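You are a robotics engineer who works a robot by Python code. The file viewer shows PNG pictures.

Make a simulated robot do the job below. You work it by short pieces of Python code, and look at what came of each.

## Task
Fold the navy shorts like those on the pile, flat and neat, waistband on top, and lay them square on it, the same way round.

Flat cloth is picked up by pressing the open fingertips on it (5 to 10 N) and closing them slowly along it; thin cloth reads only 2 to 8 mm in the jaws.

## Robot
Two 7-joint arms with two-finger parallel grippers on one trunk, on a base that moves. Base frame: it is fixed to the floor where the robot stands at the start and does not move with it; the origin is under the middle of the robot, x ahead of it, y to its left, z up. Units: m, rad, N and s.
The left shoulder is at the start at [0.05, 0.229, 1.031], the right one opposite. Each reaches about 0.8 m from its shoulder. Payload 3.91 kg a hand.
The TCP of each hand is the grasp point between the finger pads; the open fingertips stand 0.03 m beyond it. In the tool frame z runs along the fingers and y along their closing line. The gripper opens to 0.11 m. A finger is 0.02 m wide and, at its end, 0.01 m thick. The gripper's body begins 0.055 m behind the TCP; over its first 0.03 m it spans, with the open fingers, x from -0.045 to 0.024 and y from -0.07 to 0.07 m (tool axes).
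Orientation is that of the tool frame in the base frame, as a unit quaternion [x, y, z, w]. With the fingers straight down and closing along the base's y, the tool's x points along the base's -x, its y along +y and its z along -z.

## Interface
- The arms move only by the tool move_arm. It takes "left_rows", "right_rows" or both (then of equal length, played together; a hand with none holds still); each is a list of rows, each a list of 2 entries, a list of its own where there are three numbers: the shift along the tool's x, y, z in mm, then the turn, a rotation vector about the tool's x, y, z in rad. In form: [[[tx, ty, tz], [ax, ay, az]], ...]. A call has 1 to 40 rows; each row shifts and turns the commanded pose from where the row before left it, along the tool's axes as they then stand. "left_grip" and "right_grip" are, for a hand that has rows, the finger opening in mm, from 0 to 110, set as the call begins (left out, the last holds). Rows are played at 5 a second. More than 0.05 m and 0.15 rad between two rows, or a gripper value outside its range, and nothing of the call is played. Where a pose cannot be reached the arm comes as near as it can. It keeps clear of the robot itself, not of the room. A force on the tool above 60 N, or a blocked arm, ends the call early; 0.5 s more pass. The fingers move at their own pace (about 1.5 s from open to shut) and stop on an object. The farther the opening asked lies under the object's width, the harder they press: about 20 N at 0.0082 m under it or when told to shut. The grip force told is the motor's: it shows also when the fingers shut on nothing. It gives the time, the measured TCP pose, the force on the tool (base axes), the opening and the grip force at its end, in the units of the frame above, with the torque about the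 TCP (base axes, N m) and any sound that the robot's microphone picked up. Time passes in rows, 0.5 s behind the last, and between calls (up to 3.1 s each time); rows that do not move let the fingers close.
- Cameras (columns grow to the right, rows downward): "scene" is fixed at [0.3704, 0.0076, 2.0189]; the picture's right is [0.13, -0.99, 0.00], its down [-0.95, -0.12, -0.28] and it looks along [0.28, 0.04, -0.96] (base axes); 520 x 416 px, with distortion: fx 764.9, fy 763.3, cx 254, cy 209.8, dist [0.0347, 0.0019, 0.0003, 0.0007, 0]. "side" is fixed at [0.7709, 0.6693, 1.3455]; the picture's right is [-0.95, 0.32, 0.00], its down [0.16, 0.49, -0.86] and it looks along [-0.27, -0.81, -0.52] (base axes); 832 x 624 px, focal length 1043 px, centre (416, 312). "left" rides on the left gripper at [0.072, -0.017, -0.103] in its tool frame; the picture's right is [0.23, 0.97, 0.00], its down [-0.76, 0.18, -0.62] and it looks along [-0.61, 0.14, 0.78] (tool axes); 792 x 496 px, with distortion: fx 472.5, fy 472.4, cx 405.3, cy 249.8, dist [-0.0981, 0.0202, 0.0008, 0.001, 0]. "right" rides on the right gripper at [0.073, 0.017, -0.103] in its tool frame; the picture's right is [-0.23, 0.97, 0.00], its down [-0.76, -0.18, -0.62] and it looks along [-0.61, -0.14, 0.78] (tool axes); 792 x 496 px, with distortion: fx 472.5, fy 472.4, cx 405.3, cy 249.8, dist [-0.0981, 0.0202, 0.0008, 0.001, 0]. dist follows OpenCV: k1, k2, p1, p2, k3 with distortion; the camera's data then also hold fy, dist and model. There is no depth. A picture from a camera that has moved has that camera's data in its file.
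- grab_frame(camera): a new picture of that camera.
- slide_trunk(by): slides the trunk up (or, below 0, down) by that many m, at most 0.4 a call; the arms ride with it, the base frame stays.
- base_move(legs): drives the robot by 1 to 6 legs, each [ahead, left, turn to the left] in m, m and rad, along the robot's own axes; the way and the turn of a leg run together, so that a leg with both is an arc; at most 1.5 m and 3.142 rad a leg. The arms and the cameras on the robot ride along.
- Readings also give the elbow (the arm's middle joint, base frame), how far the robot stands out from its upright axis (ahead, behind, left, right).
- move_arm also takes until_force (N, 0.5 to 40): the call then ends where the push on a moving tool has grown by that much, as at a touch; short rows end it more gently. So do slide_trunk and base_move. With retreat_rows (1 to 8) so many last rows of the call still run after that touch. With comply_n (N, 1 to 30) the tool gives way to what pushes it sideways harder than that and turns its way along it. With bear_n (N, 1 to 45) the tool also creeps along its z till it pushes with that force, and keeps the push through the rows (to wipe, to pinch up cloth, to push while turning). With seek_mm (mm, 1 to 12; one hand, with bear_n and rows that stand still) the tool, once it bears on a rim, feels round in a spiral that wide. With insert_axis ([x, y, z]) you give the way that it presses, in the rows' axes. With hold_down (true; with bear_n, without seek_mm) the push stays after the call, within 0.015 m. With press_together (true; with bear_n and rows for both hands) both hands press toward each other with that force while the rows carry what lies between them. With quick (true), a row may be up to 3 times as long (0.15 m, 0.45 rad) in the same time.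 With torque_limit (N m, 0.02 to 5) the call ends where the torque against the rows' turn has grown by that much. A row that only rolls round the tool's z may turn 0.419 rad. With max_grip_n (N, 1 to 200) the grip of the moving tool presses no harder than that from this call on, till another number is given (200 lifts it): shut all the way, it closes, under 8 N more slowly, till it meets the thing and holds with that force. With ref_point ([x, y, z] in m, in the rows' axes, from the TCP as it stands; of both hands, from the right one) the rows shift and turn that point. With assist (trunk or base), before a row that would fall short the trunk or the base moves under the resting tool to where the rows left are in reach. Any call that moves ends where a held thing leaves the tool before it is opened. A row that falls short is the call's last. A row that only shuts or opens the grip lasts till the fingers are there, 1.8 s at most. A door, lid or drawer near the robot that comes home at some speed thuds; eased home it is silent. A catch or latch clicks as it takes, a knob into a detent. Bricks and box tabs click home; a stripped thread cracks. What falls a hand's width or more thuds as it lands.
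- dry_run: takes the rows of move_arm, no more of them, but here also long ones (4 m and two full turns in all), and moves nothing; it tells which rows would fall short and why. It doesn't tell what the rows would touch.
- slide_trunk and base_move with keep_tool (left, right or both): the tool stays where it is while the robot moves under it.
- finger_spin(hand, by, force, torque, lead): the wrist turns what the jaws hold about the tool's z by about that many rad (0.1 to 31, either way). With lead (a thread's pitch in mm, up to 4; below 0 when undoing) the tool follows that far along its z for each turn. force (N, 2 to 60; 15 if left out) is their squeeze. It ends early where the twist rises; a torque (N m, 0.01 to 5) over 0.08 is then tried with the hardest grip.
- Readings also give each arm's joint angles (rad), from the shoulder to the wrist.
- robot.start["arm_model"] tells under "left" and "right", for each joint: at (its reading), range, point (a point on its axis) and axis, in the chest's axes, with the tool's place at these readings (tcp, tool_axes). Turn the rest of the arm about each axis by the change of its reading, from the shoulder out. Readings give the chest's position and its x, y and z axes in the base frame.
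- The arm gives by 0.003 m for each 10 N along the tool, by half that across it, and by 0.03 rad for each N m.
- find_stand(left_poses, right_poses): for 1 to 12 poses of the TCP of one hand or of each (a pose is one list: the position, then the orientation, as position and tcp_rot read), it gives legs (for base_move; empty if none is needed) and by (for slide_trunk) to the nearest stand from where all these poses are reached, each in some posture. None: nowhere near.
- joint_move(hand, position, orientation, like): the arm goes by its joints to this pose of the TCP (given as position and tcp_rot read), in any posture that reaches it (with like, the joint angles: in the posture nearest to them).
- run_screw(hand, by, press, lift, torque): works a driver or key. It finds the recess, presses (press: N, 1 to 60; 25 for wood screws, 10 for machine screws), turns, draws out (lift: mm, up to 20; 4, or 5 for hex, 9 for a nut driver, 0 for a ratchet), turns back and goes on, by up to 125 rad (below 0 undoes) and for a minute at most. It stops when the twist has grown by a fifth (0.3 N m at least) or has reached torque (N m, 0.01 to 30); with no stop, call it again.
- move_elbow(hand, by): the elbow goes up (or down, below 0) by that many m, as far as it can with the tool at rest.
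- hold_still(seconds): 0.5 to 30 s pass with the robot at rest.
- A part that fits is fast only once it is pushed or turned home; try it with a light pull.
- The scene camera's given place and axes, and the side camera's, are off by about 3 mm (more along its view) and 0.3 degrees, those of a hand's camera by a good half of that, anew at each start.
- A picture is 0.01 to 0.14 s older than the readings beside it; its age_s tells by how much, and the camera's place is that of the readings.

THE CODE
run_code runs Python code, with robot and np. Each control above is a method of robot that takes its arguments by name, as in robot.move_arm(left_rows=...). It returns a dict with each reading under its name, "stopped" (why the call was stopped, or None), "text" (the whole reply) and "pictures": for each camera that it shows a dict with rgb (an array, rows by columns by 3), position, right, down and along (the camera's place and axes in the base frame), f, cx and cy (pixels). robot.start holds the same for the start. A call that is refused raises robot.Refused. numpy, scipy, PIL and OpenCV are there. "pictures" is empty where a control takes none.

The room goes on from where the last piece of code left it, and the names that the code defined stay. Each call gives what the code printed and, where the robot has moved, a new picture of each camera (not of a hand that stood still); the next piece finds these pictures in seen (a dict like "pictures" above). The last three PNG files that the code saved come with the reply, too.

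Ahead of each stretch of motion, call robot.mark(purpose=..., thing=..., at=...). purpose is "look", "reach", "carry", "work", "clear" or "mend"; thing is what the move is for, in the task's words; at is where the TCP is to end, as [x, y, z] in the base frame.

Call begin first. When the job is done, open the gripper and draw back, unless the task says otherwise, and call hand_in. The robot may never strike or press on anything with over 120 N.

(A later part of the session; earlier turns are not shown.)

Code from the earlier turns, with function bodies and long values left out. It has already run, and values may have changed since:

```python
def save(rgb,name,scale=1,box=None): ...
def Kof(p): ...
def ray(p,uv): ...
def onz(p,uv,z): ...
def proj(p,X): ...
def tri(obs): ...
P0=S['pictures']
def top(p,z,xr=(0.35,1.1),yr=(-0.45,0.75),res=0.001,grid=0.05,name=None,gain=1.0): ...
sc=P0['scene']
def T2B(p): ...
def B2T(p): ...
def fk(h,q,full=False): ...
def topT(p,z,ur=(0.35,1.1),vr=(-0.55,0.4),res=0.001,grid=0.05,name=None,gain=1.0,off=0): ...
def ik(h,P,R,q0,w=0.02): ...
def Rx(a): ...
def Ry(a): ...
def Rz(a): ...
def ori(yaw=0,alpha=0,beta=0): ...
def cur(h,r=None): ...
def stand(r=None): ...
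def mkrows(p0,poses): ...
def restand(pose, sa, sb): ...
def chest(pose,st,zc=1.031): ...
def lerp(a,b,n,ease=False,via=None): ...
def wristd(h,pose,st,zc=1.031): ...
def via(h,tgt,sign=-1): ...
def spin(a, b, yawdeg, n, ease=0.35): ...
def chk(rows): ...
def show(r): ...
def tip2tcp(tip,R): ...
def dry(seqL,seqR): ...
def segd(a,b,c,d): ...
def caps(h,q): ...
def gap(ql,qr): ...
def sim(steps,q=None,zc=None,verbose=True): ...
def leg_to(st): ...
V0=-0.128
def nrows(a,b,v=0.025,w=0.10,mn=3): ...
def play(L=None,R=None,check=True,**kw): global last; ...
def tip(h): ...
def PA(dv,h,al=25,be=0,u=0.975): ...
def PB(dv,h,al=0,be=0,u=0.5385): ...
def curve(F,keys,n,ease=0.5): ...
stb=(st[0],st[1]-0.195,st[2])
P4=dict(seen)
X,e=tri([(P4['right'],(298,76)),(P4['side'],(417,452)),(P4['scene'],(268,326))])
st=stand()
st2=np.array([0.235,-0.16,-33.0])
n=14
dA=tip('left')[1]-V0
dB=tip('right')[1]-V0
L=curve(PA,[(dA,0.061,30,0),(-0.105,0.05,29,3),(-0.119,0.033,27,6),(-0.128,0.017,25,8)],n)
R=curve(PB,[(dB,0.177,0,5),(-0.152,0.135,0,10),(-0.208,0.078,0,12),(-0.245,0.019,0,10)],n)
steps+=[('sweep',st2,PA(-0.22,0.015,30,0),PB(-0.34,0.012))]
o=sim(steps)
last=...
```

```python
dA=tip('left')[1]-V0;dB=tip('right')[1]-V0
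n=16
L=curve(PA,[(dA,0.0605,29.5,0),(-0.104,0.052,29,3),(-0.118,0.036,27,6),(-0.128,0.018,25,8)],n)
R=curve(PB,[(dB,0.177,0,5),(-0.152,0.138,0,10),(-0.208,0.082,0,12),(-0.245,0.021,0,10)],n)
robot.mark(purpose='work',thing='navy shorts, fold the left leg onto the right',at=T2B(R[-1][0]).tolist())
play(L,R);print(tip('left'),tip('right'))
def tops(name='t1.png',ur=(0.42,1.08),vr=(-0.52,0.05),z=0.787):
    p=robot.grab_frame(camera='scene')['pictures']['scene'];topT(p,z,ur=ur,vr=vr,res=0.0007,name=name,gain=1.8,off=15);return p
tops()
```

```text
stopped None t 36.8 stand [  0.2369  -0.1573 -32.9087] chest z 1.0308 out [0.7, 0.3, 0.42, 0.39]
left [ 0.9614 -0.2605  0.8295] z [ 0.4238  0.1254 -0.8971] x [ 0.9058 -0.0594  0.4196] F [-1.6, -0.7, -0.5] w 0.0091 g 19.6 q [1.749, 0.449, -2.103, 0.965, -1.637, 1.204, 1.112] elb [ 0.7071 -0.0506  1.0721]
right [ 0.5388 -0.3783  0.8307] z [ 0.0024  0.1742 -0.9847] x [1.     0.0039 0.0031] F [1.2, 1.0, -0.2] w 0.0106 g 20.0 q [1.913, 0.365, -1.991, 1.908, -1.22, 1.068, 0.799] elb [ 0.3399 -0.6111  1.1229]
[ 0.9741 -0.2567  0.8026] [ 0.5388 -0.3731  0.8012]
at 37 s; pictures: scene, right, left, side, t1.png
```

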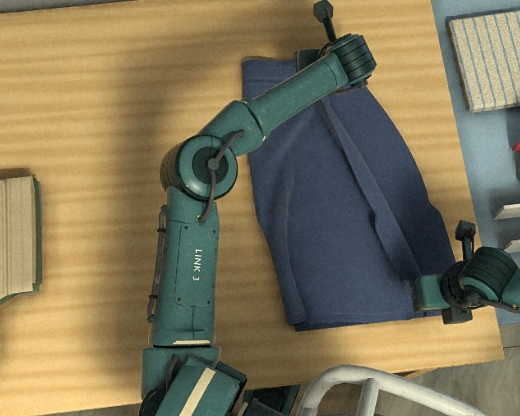

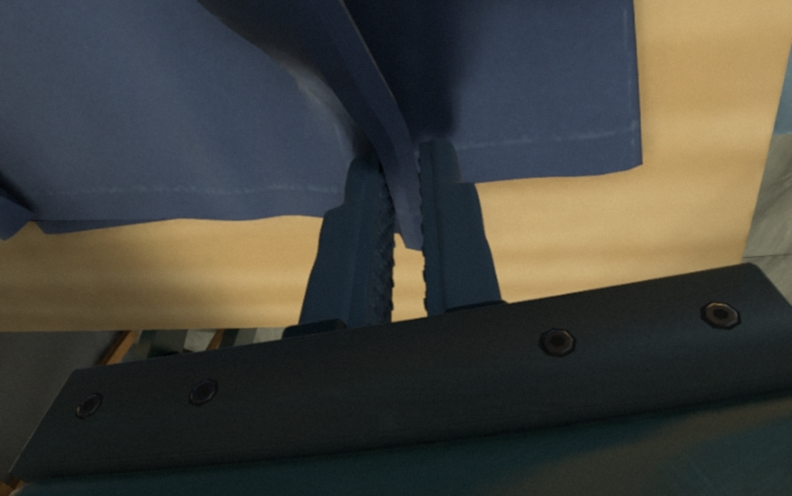

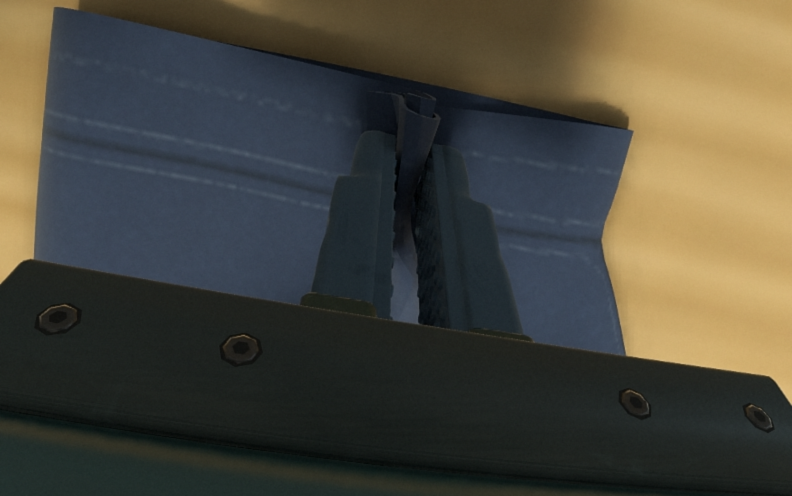

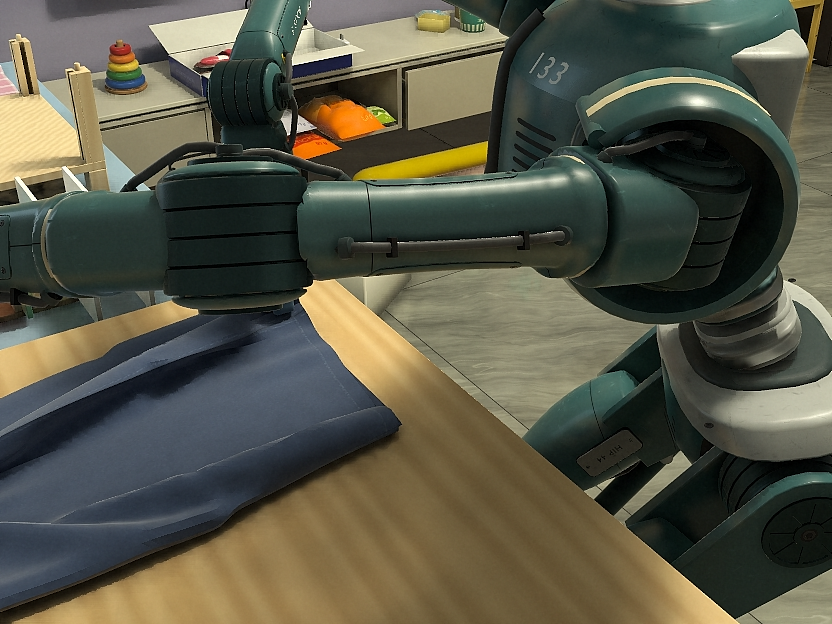

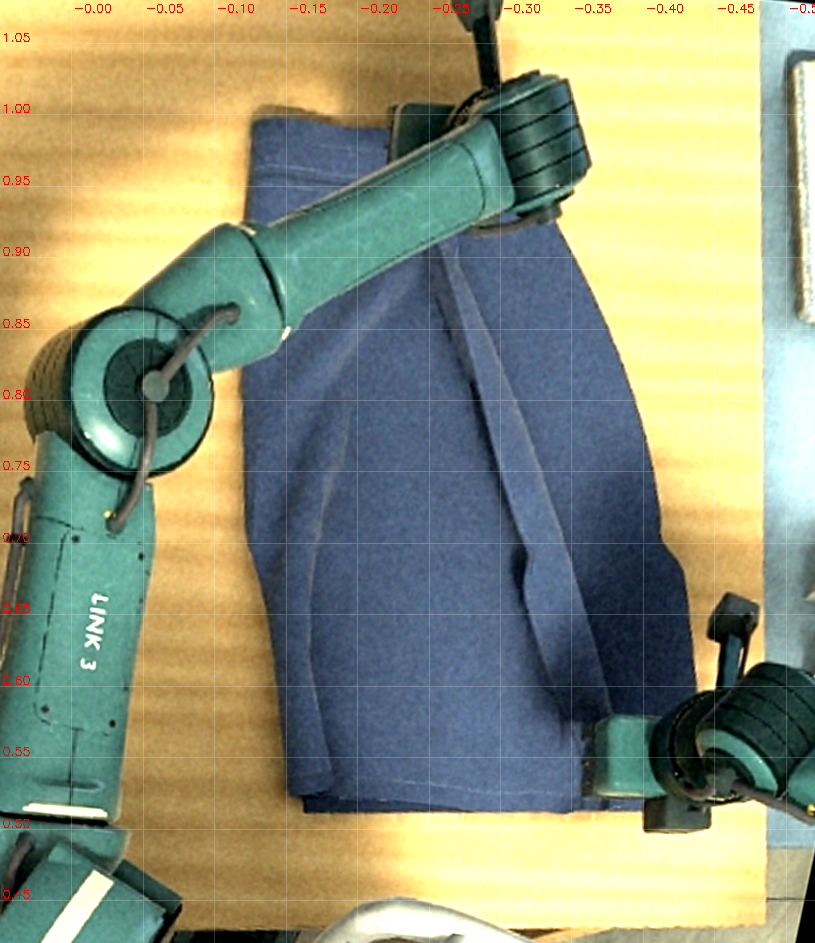

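```python
P5=dict(seen)
def enh(p,box,scale,name,g=2.0,off=10): save(np.clip((np.asarray(p['rgb']).astype(float)-off)*g,0,255),name,scale,box)
enh(P5['side'],(0,280,440,624),2.5,'a.png')
enh(P5['right'],(0,0,440,280),2.5,'b.png')
print('waist R corner',B2T(onz(P5['left'],(633,130),0.785)),'fold',B2T(onz(P5['left'],(55,8),0.80)))
print('hem R corner',B2T(onz(P5['right'],(642,164),0.783)))
for a,b in[((312,385),None)]: pass
X,e=tri([(P5['side'],(382,406)),(P5['scene'],(299,320))]);print(B2T(X),e)
```

```text
waist R corner [ 1.0049 -0.3296  0.785 ] fold [ 1.0046 -0.1305  0.8   ]
hem R corner [ 0.5214 -0.449   0.783 ]
[ 0.5315 -0.1733  0.7998] [0.0056, 0.0056]
at 37 s; pictures: a.png, b.png
```

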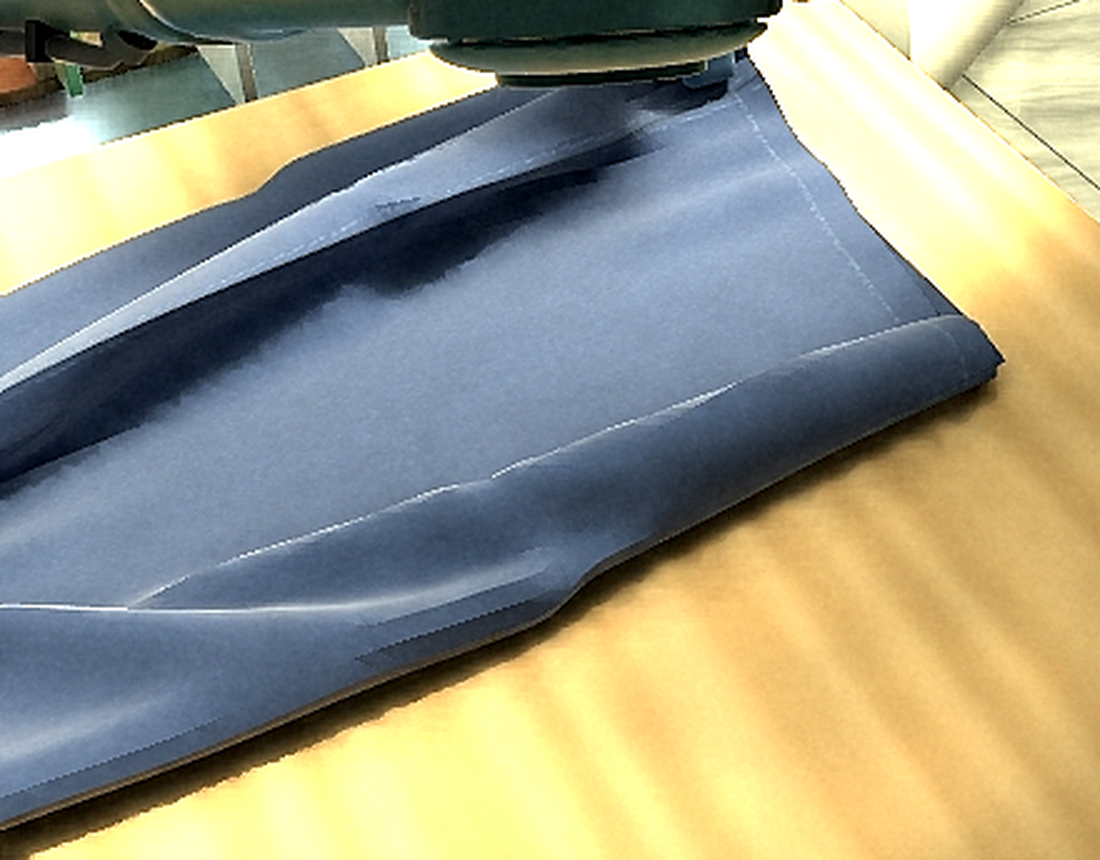

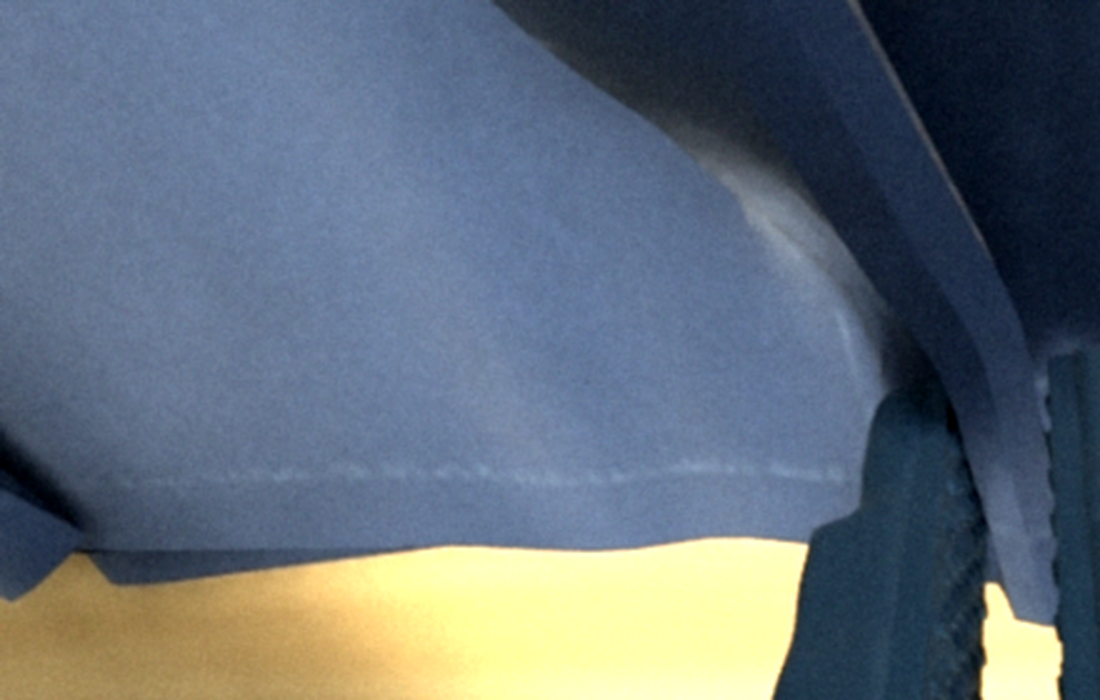

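```python
n=6
dA=tip('left')[1]-V0;dB=tip('right')[1]-V0
L=curve(PA,[(dA,0.0176,25,8),(dA-0.012,0.022,25,6),(dA-0.022,0.03,25,3)],n,0.2)
R=curve(PB,[(dB,0.020,0,10),(dB-0.012,0.025,0,7),(dB-0.022,0.033,0,4)],n,0.2)
robot.mark(purpose='clear',thing='navy shorts, let go after the first fold',at=T2B(R[-1][0]).tolist())
play(L,R,left_grip=80,right_grip=80);tops()
```

```text
stopped None t 38.7 stand [  0.2369  -0.1573 -32.9087] chest z 1.0308 out [0.72, 0.3, 0.42, 0.39]
left [ 0.963  -0.2798  0.8425] z [ 0.4192  0.0483 -0.9066] x [ 0.9079 -0.0201  0.4188] F [-0.1, -0.2, -0.5] w 0.0797 g 0.0 q [1.752, 0.44, -2.058, 0.935, -1.607, 1.175, 1.107] elb [ 0.7062 -0.0537  1.073 ]
right [ 0.5383 -0.3977  0.8439] z [ 0.      0.0664 -0.9978] x [ 1.     -0.0048 -0.0003] F [-0.4, 0.3, 0.3] w 0.0794 g 0.0 q [1.976, 0.356, -2.007, 1.909, -1.237, 1.14, 0.824] elb [ 0.3361 -0.6061  1.14  ]
at 39 s; pictures: scene, right, left, side, t1.png
```

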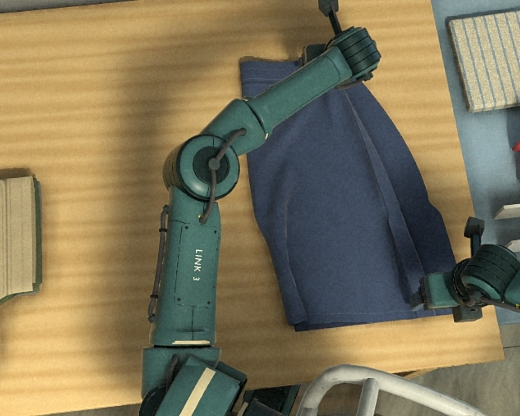

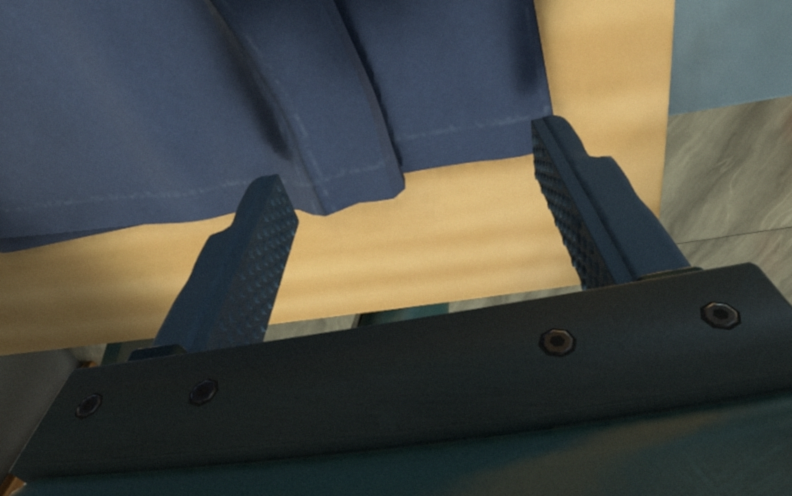

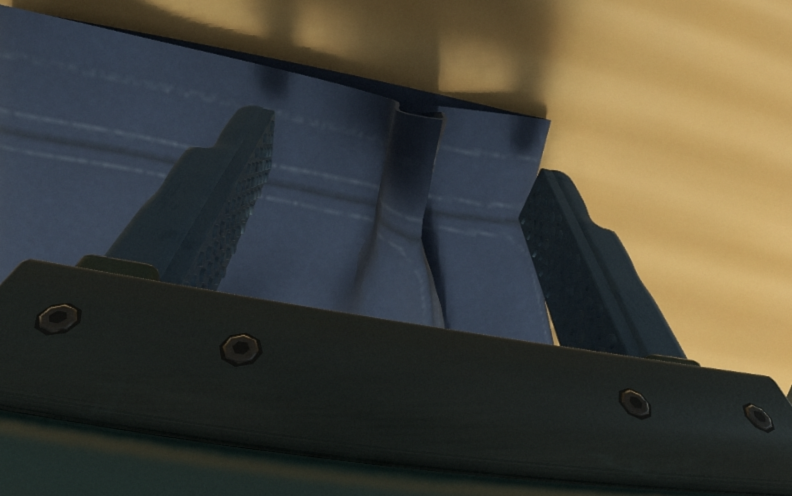

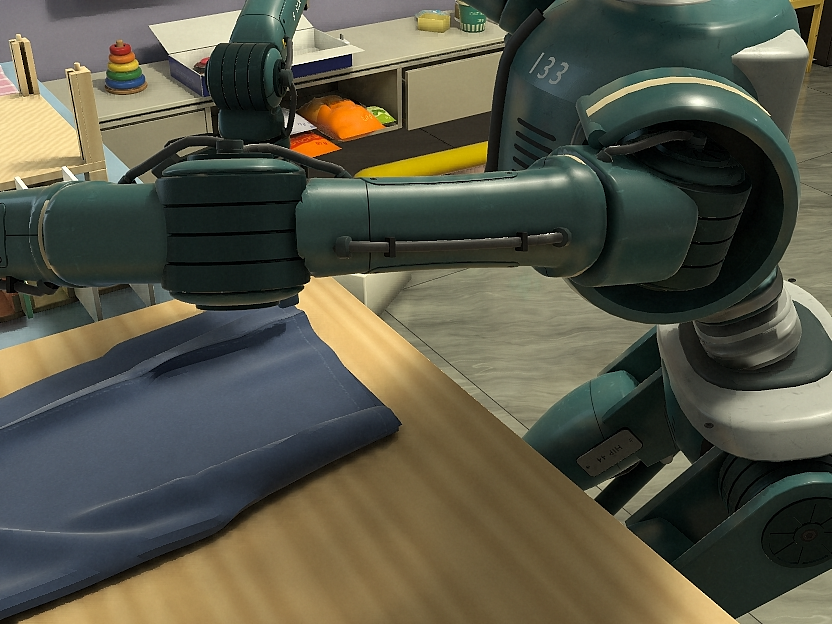

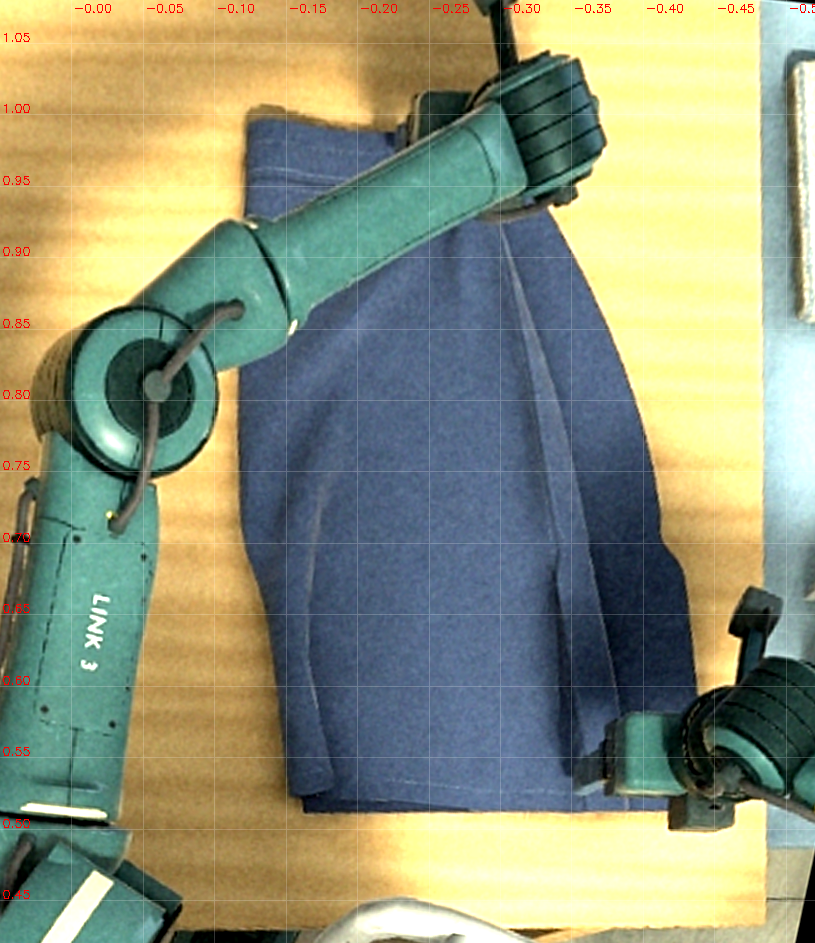

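```python
P6=dict(seen)
enh(P6['side'],(0,280,400,540),2.8,'a.png',2.2)
enh(P6['right'],(150,0,600,260),2.5,'b.png',2.4)
enh(P6['left'],(260,60,600,350),3,'c.png',3)
for uv in[(322,214),(404,190),(215,0),(335,0),(553,152)]: print(uv,B2T(onz(P6['right'],uv,0.797)),B2T(onz(P6['right'],uv,0.785)))
for uv in[(397,108),(443,114),(422,237),(443,327),(550,121)]: print(uv,B2T(onz(P6['left'],uv,0.797)),B2T(onz(P6['left'],uv,0.785)))
```

```text
(322, 214) [ 0.5161 -0.3565  0.797 ] [ 0.5085 -0.3513  0.785 ]
(404, 190) [ 0.5206 -0.3908  0.797 ] [ 0.5134 -0.3882  0.785 ]
(215, 0) [ 0.5978 -0.3505  0.797 ] [ 0.5968 -0.3447  0.785 ]
(335, 0) [ 0.5888 -0.3861  0.797 ] [ 0.5871 -0.3832  0.785 ]
(553, 152) [ 0.5259 -0.4451  0.797 ] [ 0.5192 -0.447   0.785 ]
(397, 108) [ 0.9956 -0.2708  0.797 ] [ 0.9963 -0.271   0.785 ]
(443, 114) [ 0.997  -0.2869  0.797 ] [ 0.9978 -0.2883  0.785 ]
(422, 237) [ 0.9527 -0.2892  0.797 ] [ 0.9503 -0.2907  0.785 ]
(443, 327) [ 0.9196 -0.3049  0.797 ] [ 0.9149 -0.3075  0.785 ]
(550, 121) [ 1.0031 -0.3248  0.797 ] [ 1.0043 -0.3289  0.785 ]
at 39 s; pictures: a.png, b.png, c.png
```

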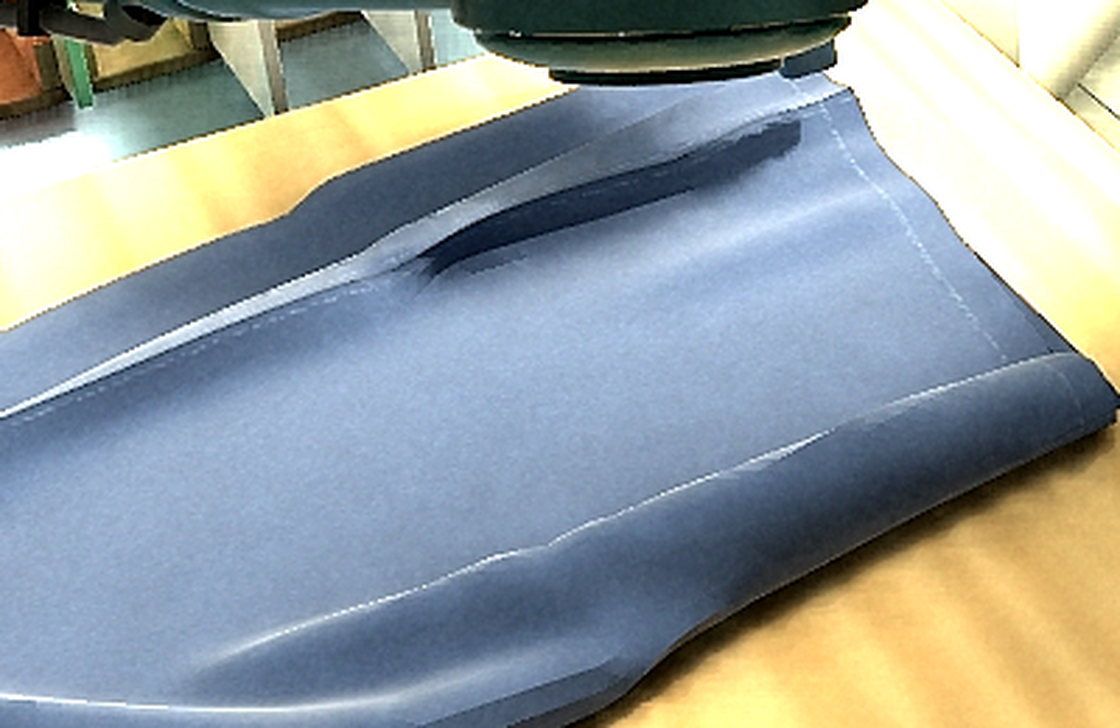

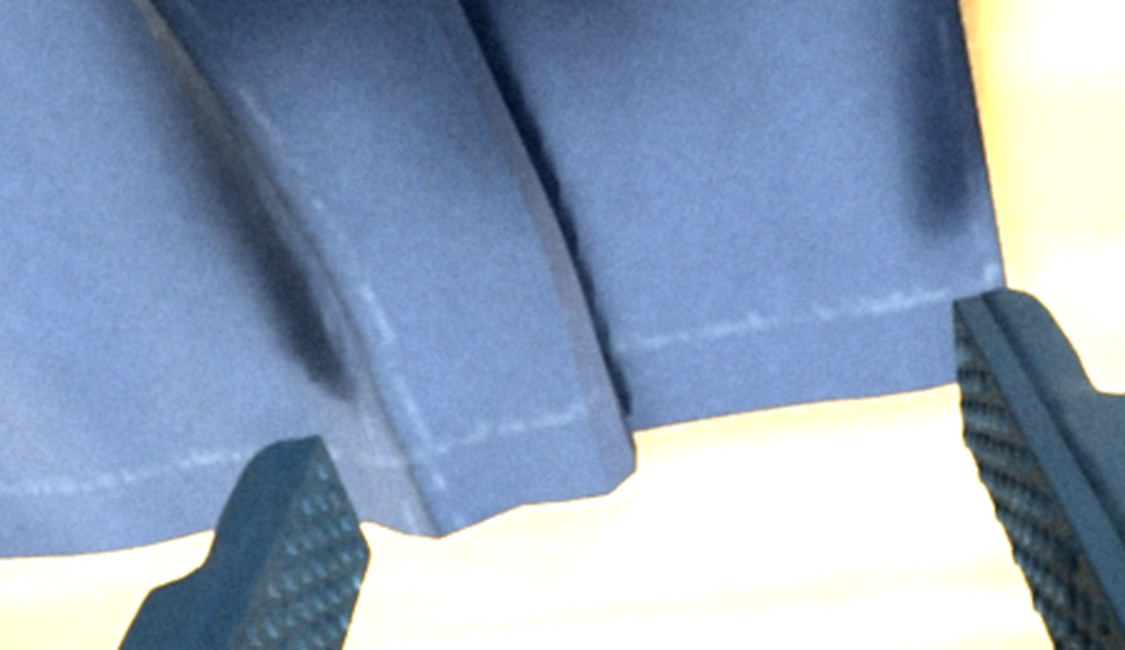

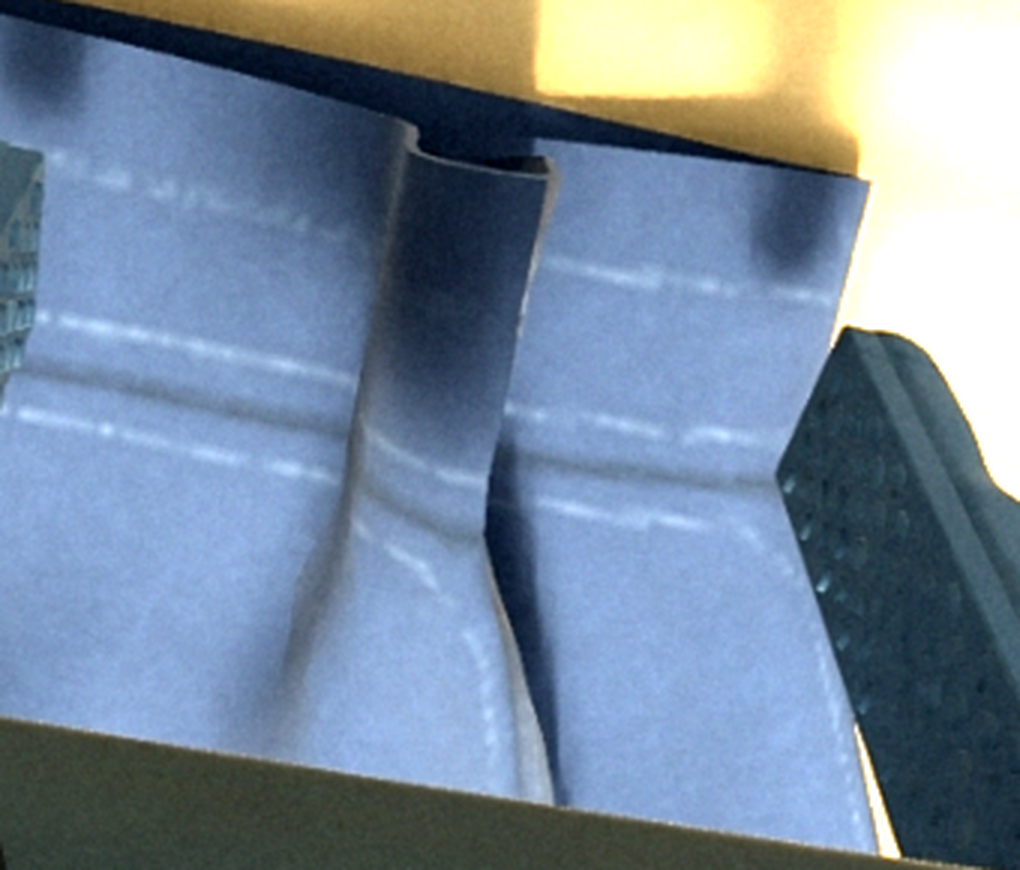

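```python
for a,b in[((511.7,241.3),(147,260)),((504,206),(92,275))]:
    X,e=tri([(sc,a),(P0['side'],b)]);print('divider top',B2T(X),e)
dA=tip('left')[1]-V0;dB=tip('right')[1]-V0
print(dA,dB)
# inner (+v) finger's face is 0.04 from the tip's middle
L=curve(PA,[(dA,0.030,25,3),(dA+0.002,0.016,25,0),(dA-0.004,0.0115,25,0)],6,0.2)+curve(PA,[(dA-0.004,0.0115,25,0),(-0.245,0.0115,28,0)],14,0.2)
R=curve(PB,[(dB,0.033,0,4),(dB+0.018,0.028,0,0),(dB+0.018,0.010,0,0)],6,0.2)+curve(PB,[(dB+0.018,0.010,0,0),(-0.362,0.010,0,0)],14,0.2)
robot.mark(purpose='work',thing='navy shorts, stroke the turned-back edge flat',at=T2B(R[-1][0]).tolist())
d=robot.dry_run(left_rows=mkrows(cur('left'),L),right_rows=mkrows(cur('right'),R));print(d['text'])
```

```text
divider top [ 0.619  -0.5301  0.8085] [0.0037, 0.0037]
divider top [ 0.6795 -0.53    0.8078] [0.0037, 0.0037]
-0.1503391605375317 -0.2677292183820163
every row is in reach
at 39 s; pictures: scene, side
```

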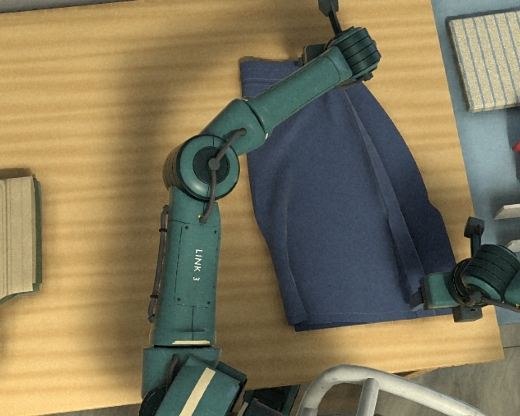

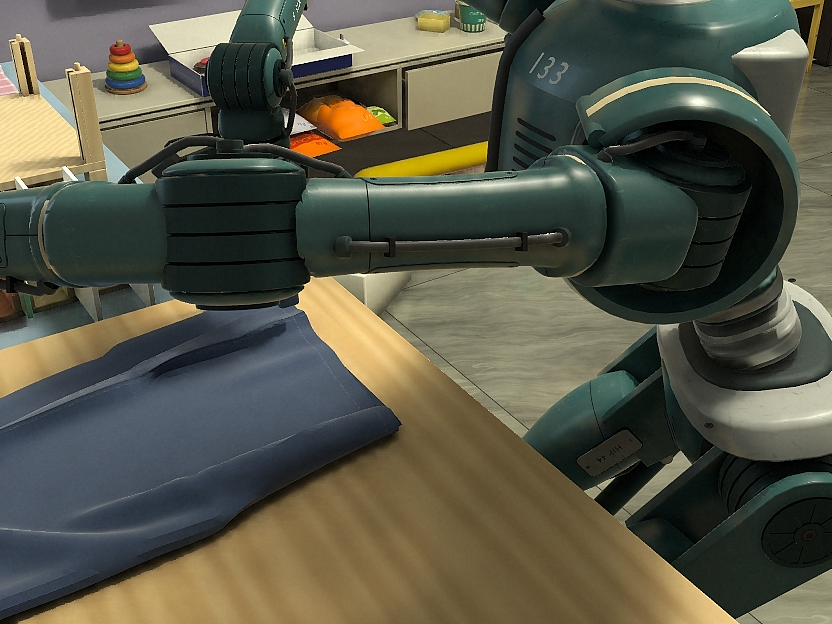

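```python
L=curve(PA,[(dA,0.030,25,3,0.975),(dA+0.002,0.018,25,0,0.973),(dA-0.004,0.0115,25,0,0.97)],6,0.2)+curve(PA,[(dA-0.004,0.0115,25,0,0.97),(-0.222,0.0115,27,0,0.97)],11,0.2)
R=curve(PB,[(dB,0.033,0,4,0.5385),(dB+0.022,0.031,0,0,0.545),(dB+0.026,0.010,0,0,0.55)],6,0.2)+curve(PB,[(dB+0.026,0.010,0,0,0.55),(-0.335,0.010,0,0,0.55)],11,0.2)
play(L,R);tops()
```

```text
stopped None t 42.5 stand [  0.2369  -0.1574 -32.9087] chest z 1.0309 out [0.75, 0.3, 0.36, 0.41]
left [ 0.9564 -0.3502  0.8223] z [ 0.4541 -0.0018 -0.891 ] x [ 0.891  -0.002   0.4541] F [-0.1, 0.0, -0.3] w 0.0797 g 0.1 q [1.649, 0.236, -2.021, 0.695, -1.613, 1.121, 1.117] elb [ 0.6899 -0.1156  1.047 ]
right [ 0.5494 -0.4628  0.8211] z [ 0.0027  0.0057 -1.    ] x [1.     0.0012 0.0027] F [-0.3, 0.2, -0.2] w 0.0794 g 0.0 q [1.95, 0.424, -2.094, 1.827, -1.3, 1.145, 0.674] elb [ 0.3216 -0.6222  1.129 ]
at 42 s; pictures: scene, right, left, side, t1.png
```

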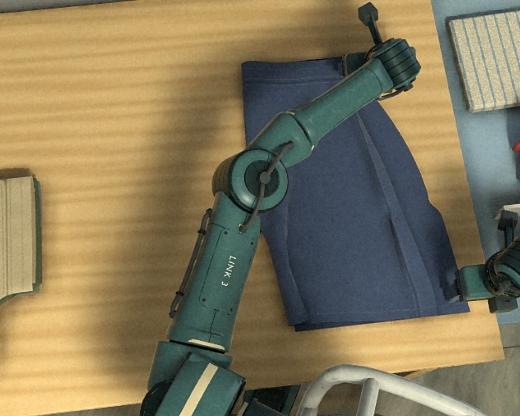

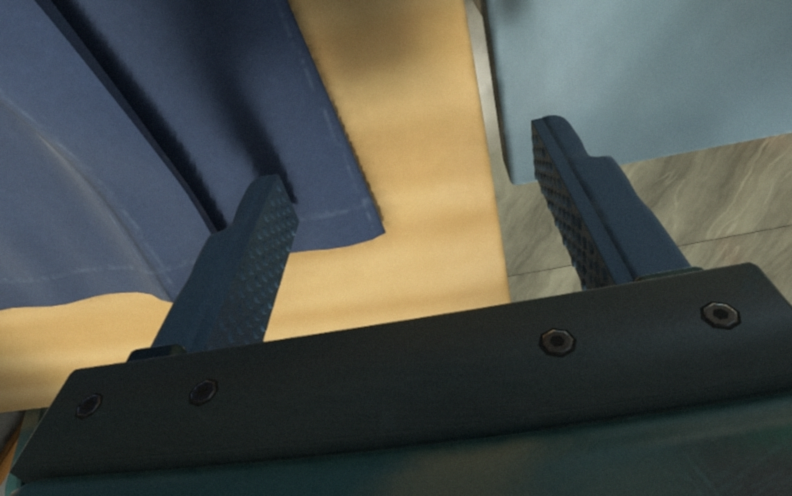

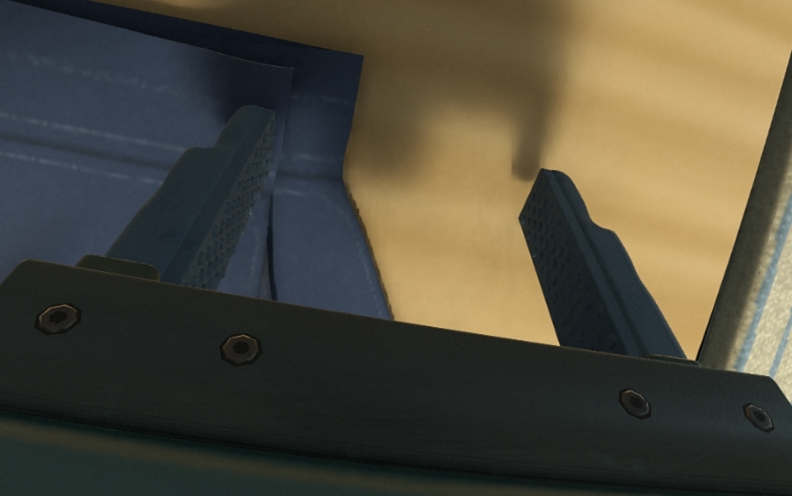

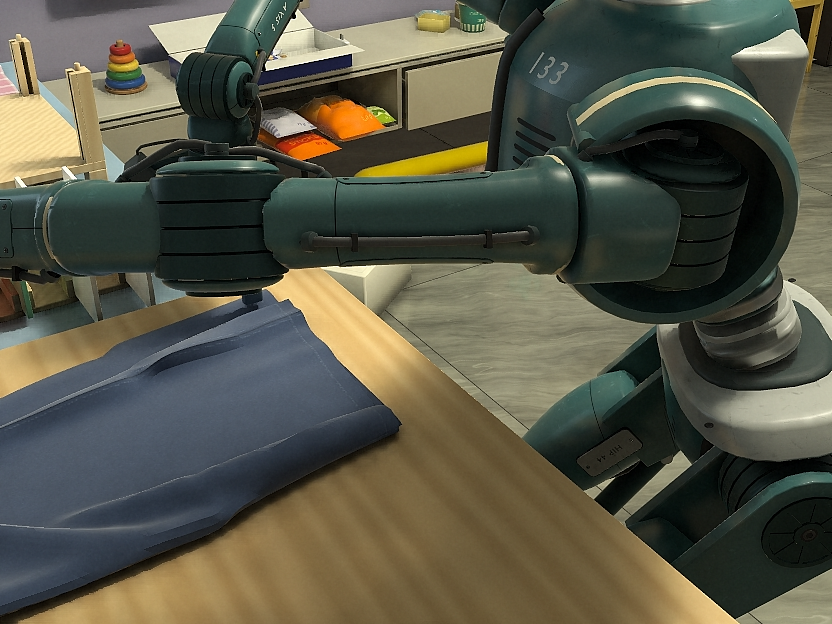

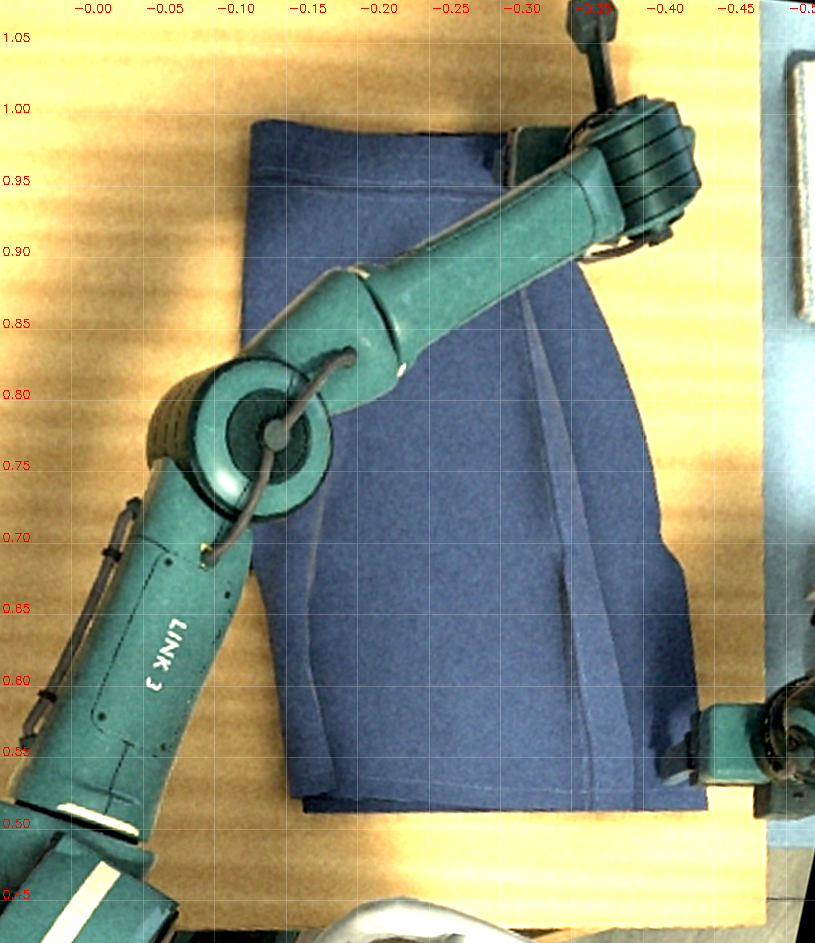

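```python
P7=dict(seen)
enh(P7['side'],(0,270,400,500),2.8,'a.png',2.2)
topT(P7['right'],0.79,ur=(0.46,0.66),vr=(-0.52,-0.26),res=0.00025,name='b.png',gain=2.2,off=10,grid=0.02)
topT(P7['scene'],0.79,ur=(0.49,0.93),vr=(-0.47,-0.1),res=0.0004,name='c.png',gain=3,off=35,grid=0.02)
print(B2T(onz(P7['left'],(293,67),0.79)),B2T(onz(P7['left'],(363,56),0.783)))
```

```text
[ 0.9954 -0.3082  0.79  ] [ 1.0045 -0.3287  0.783 ]
at 42 s; pictures: a.png, b.png, c.png
```

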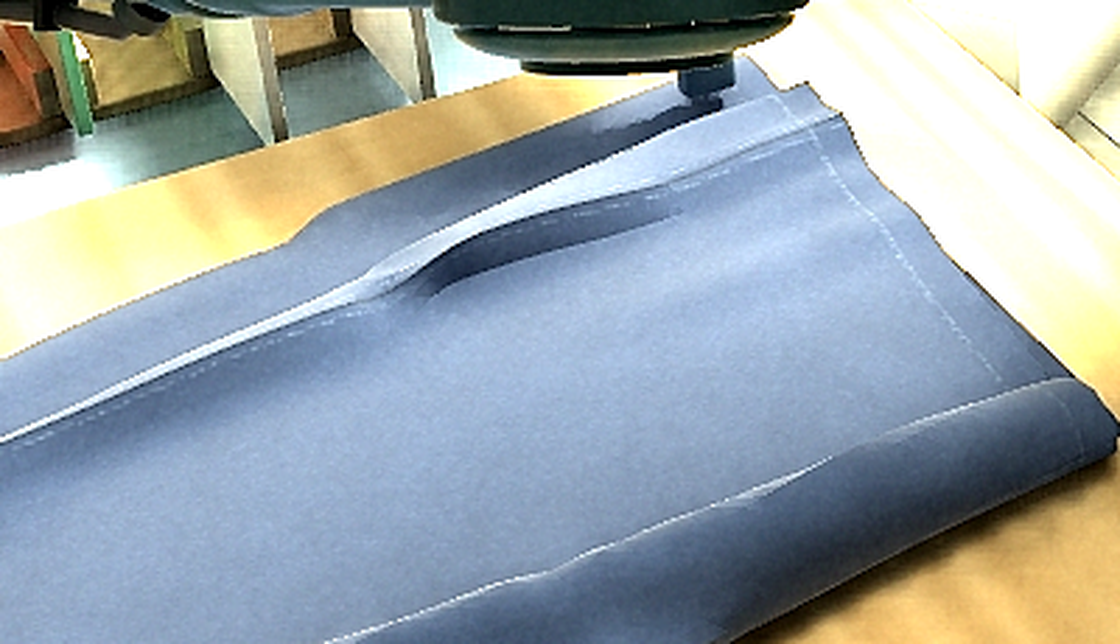

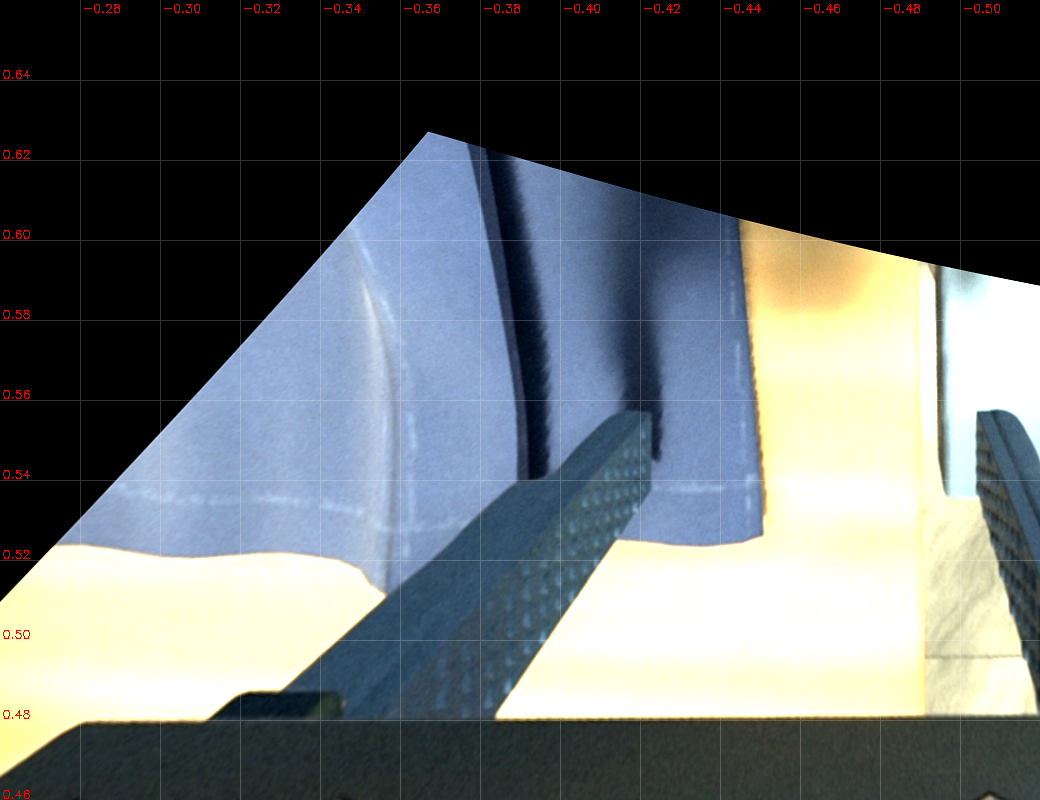

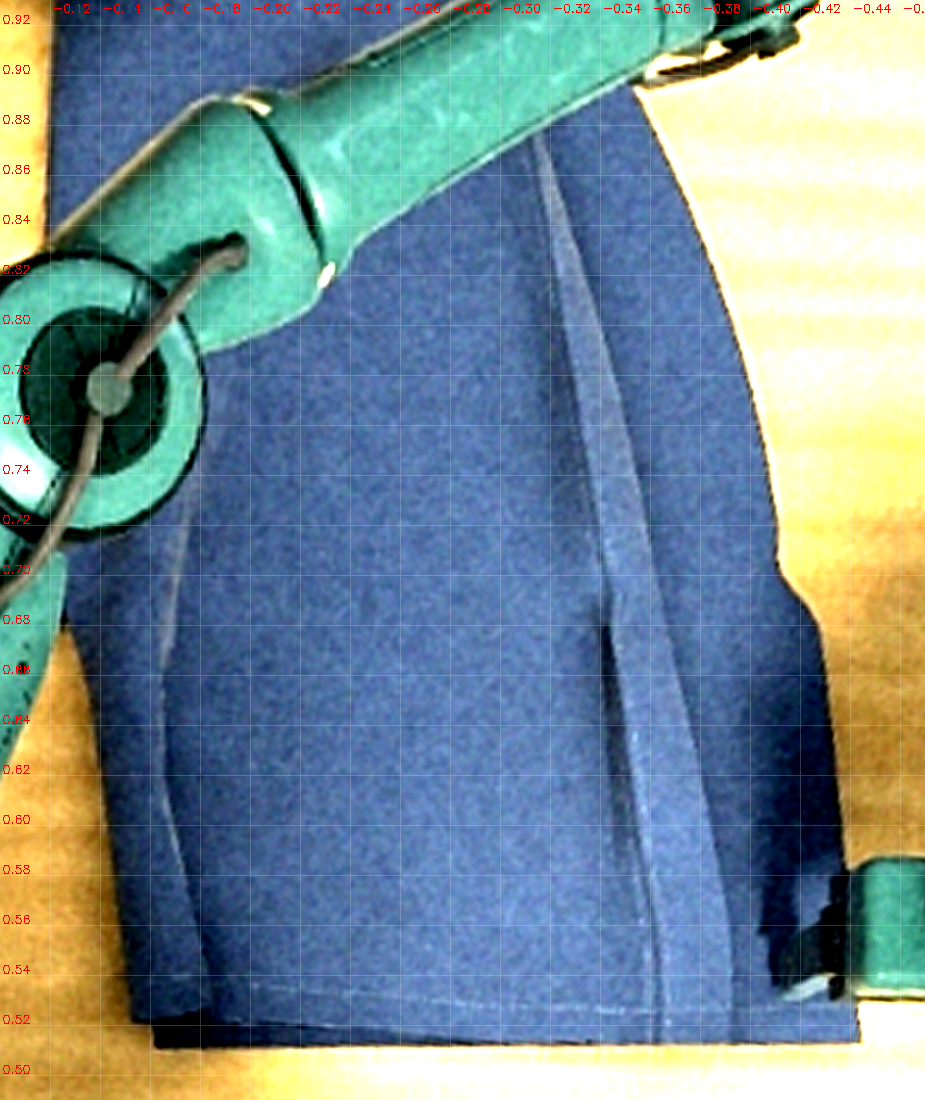

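```python
def G(u,v,z,yaw=0,al=0,be=0): return tip2tcp([u,v,z],ori(yaw,al,be))
tl=tip('left');tr=tip('right');n=20
L=curve(G,[(tl[0],tl[1],tl[2],0,27),(0.955,-0.345,0.835,-12,22),(0.90,-0.315,0.845,-38,11),(0.835,-0.285,0.83,-62,2),(0.812,-0.275,0.797,-72,0)],n,0.3)
R=curve(G,[(tr[0],tr[1],tr[2],0,0),(0.552,-0.45,0.835,16,0),(0.58,-0.39,0.85,50,0),(0.615,-0.32,0.833,84,0),(0.624,-0.298,0.797,97,0)],n,0.3)
st=stand()
o=sim([('%d'%i,st,L[i],R[i]) for i in (3,7,11,15,19)]+[('end',st,G(0.846,-0.385,0.787,-72),G(0.64,-0.435,0.787,97))])
print(chk(mkrows(cur('left'),L)),chk(mkrows(cur('right'),R)))
robot.mark(purpose='reach',thing='navy shorts, the curled outer edge',at=T2B(R[-1][0]).tolist())
if min(x[2] for x in o)>0.005 and max(max(x[1].values()) for x in o)<0.002: play(L,R,left_grip=95,right_grip=95)
```

```text
3        eL 0.000 eR 0.000 gap 0.198 [ 1.71  0.28 -1.97  0.75 -1.56  1.17  0.96] [ 2.    0.43 -2.04  1.83 -1.25  1.22  0.5 ]
7        eL 0.000 eR 0.000 gap 0.184 [ 1.75  0.42 -1.9   0.92 -1.45  1.24  0.63] [ 1.99  0.36 -1.95  1.79 -1.22  1.29  0.16]
11       eL 0.000 eR 0.000 gap 0.107 [ 1.78  0.54 -1.86  1.14 -1.36  1.38  0.26] [ 1.91  0.15 -1.85  1.64 -1.24  1.33 -0.34]
15       eL 0.000 eR 0.000 gap 0.030 [ 1.77  0.6  -1.87  1.32 -1.36  1.42  0.09] [ 1.84 -0.   -1.83  1.52 -1.28  1.33 -0.69]
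19       eL 0.000 eR 0.000 gap 0.011 [ 1.74  0.62 -1.89  1.37 -1.39  1.38  0.03] [ 1.79 -0.05 -1.86  1.49 -1.32  1.3  -0.8 ]
end      eL 0.000 eR 0.000 gap 0.032 [ 1.61  0.15 -1.84  0.63 -1.33  1.45 -0.22] [ 1.75  0.2  -1.91  1.42 -1.34  1.31 -1.11]
(np.float64(17.729286732660643), np.float64(0.1255981266881675)) (np.float64(21.188742222332685), np.float64(0.1545766006192605))
Traceback (most recent call last):
  File "code32", line 10, in <module>
    if min(x[2] for x in o)>0.005 and max(max(x[1].values()) for x in o)<0.002: play(L,R,left_grip=95,right_grip=95)
                                                                                ~~~~^^^^^^^^^^^^^^^^^^^^^^^^^^^^^^^^
  File "code16", line 12, in play
    last=robot.move_arm(**kw);show(last)
Refused: row 12 steps farther than a row can; nothing moved
at 42 s; pictures: scene, side
```

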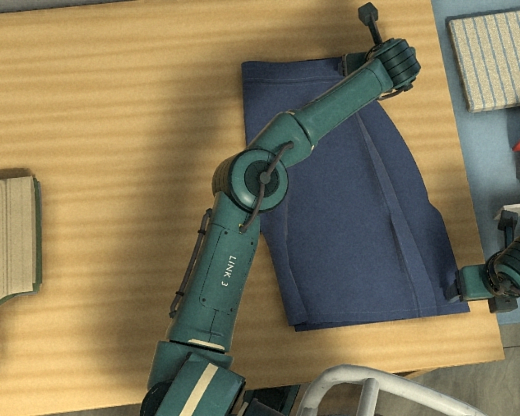

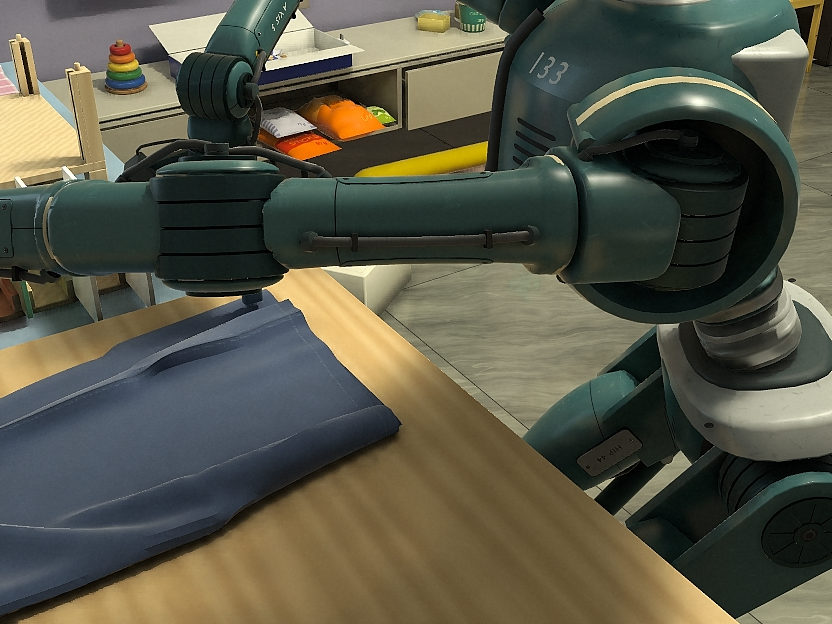

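```python
n=23
L=curve(G,[(tl[0],tl[1],tl[2],0,27),(0.955,-0.345,0.835,-12,22),(0.90,-0.315,0.845,-38,11),(0.842,-0.285,0.83,-62,2),(0.82,-0.273,0.797,-72,0)],n,0.3)
R=curve(G,[(tr[0],tr[1],tr[2],0,0),(0.552,-0.45,0.835,16,0),(0.58,-0.39,0.85,50,0),(0.615,-0.32,0.833,84,0),(0.624,-0.298,0.797,97,0)],n,0.3)
print(chk(mkrows(cur('left'),L)),chk(mkrows(cur('right'),R)))
play(L,R,left_grip=95,right_grip=95)
```

```text
(np.float64(13.86522265866192), np.float64(0.10904517652394874)) (np.float64(18.48350568912523), np.float64(0.13353994608420555))
stopped None t 47.6 stand [  0.2369  -0.1573 -32.9087] chest z 1.0302 out [0.64, 0.3, 0.47, 0.3]
left [ 0.8206 -0.2732  0.8278] z [ 0.  0. -1.] x [ 0.3148 -0.9492  0.    ] F [0.0, 0.0, 0.4] w 0.0947 g 0.1 q [1.751, 0.623, -1.906, 1.349, -1.375, 1.381, 0.009] elb [0.7113 0.0019 1.0711]
right [ 0.6242 -0.2971  0.8265] z [-0.0028  0.0002 -1.    ] x [-0.1249  0.9922  0.0005] F [-0.3, 0.0, -0.1] w 0.0954 g 0.1 q [1.775, -0.058, -1.841, 1.477, -1.33, 1.318, -0.798] elb [ 0.4284 -0.5129  1.0879]
at 48 s; pictures: scene, right, left, side
```

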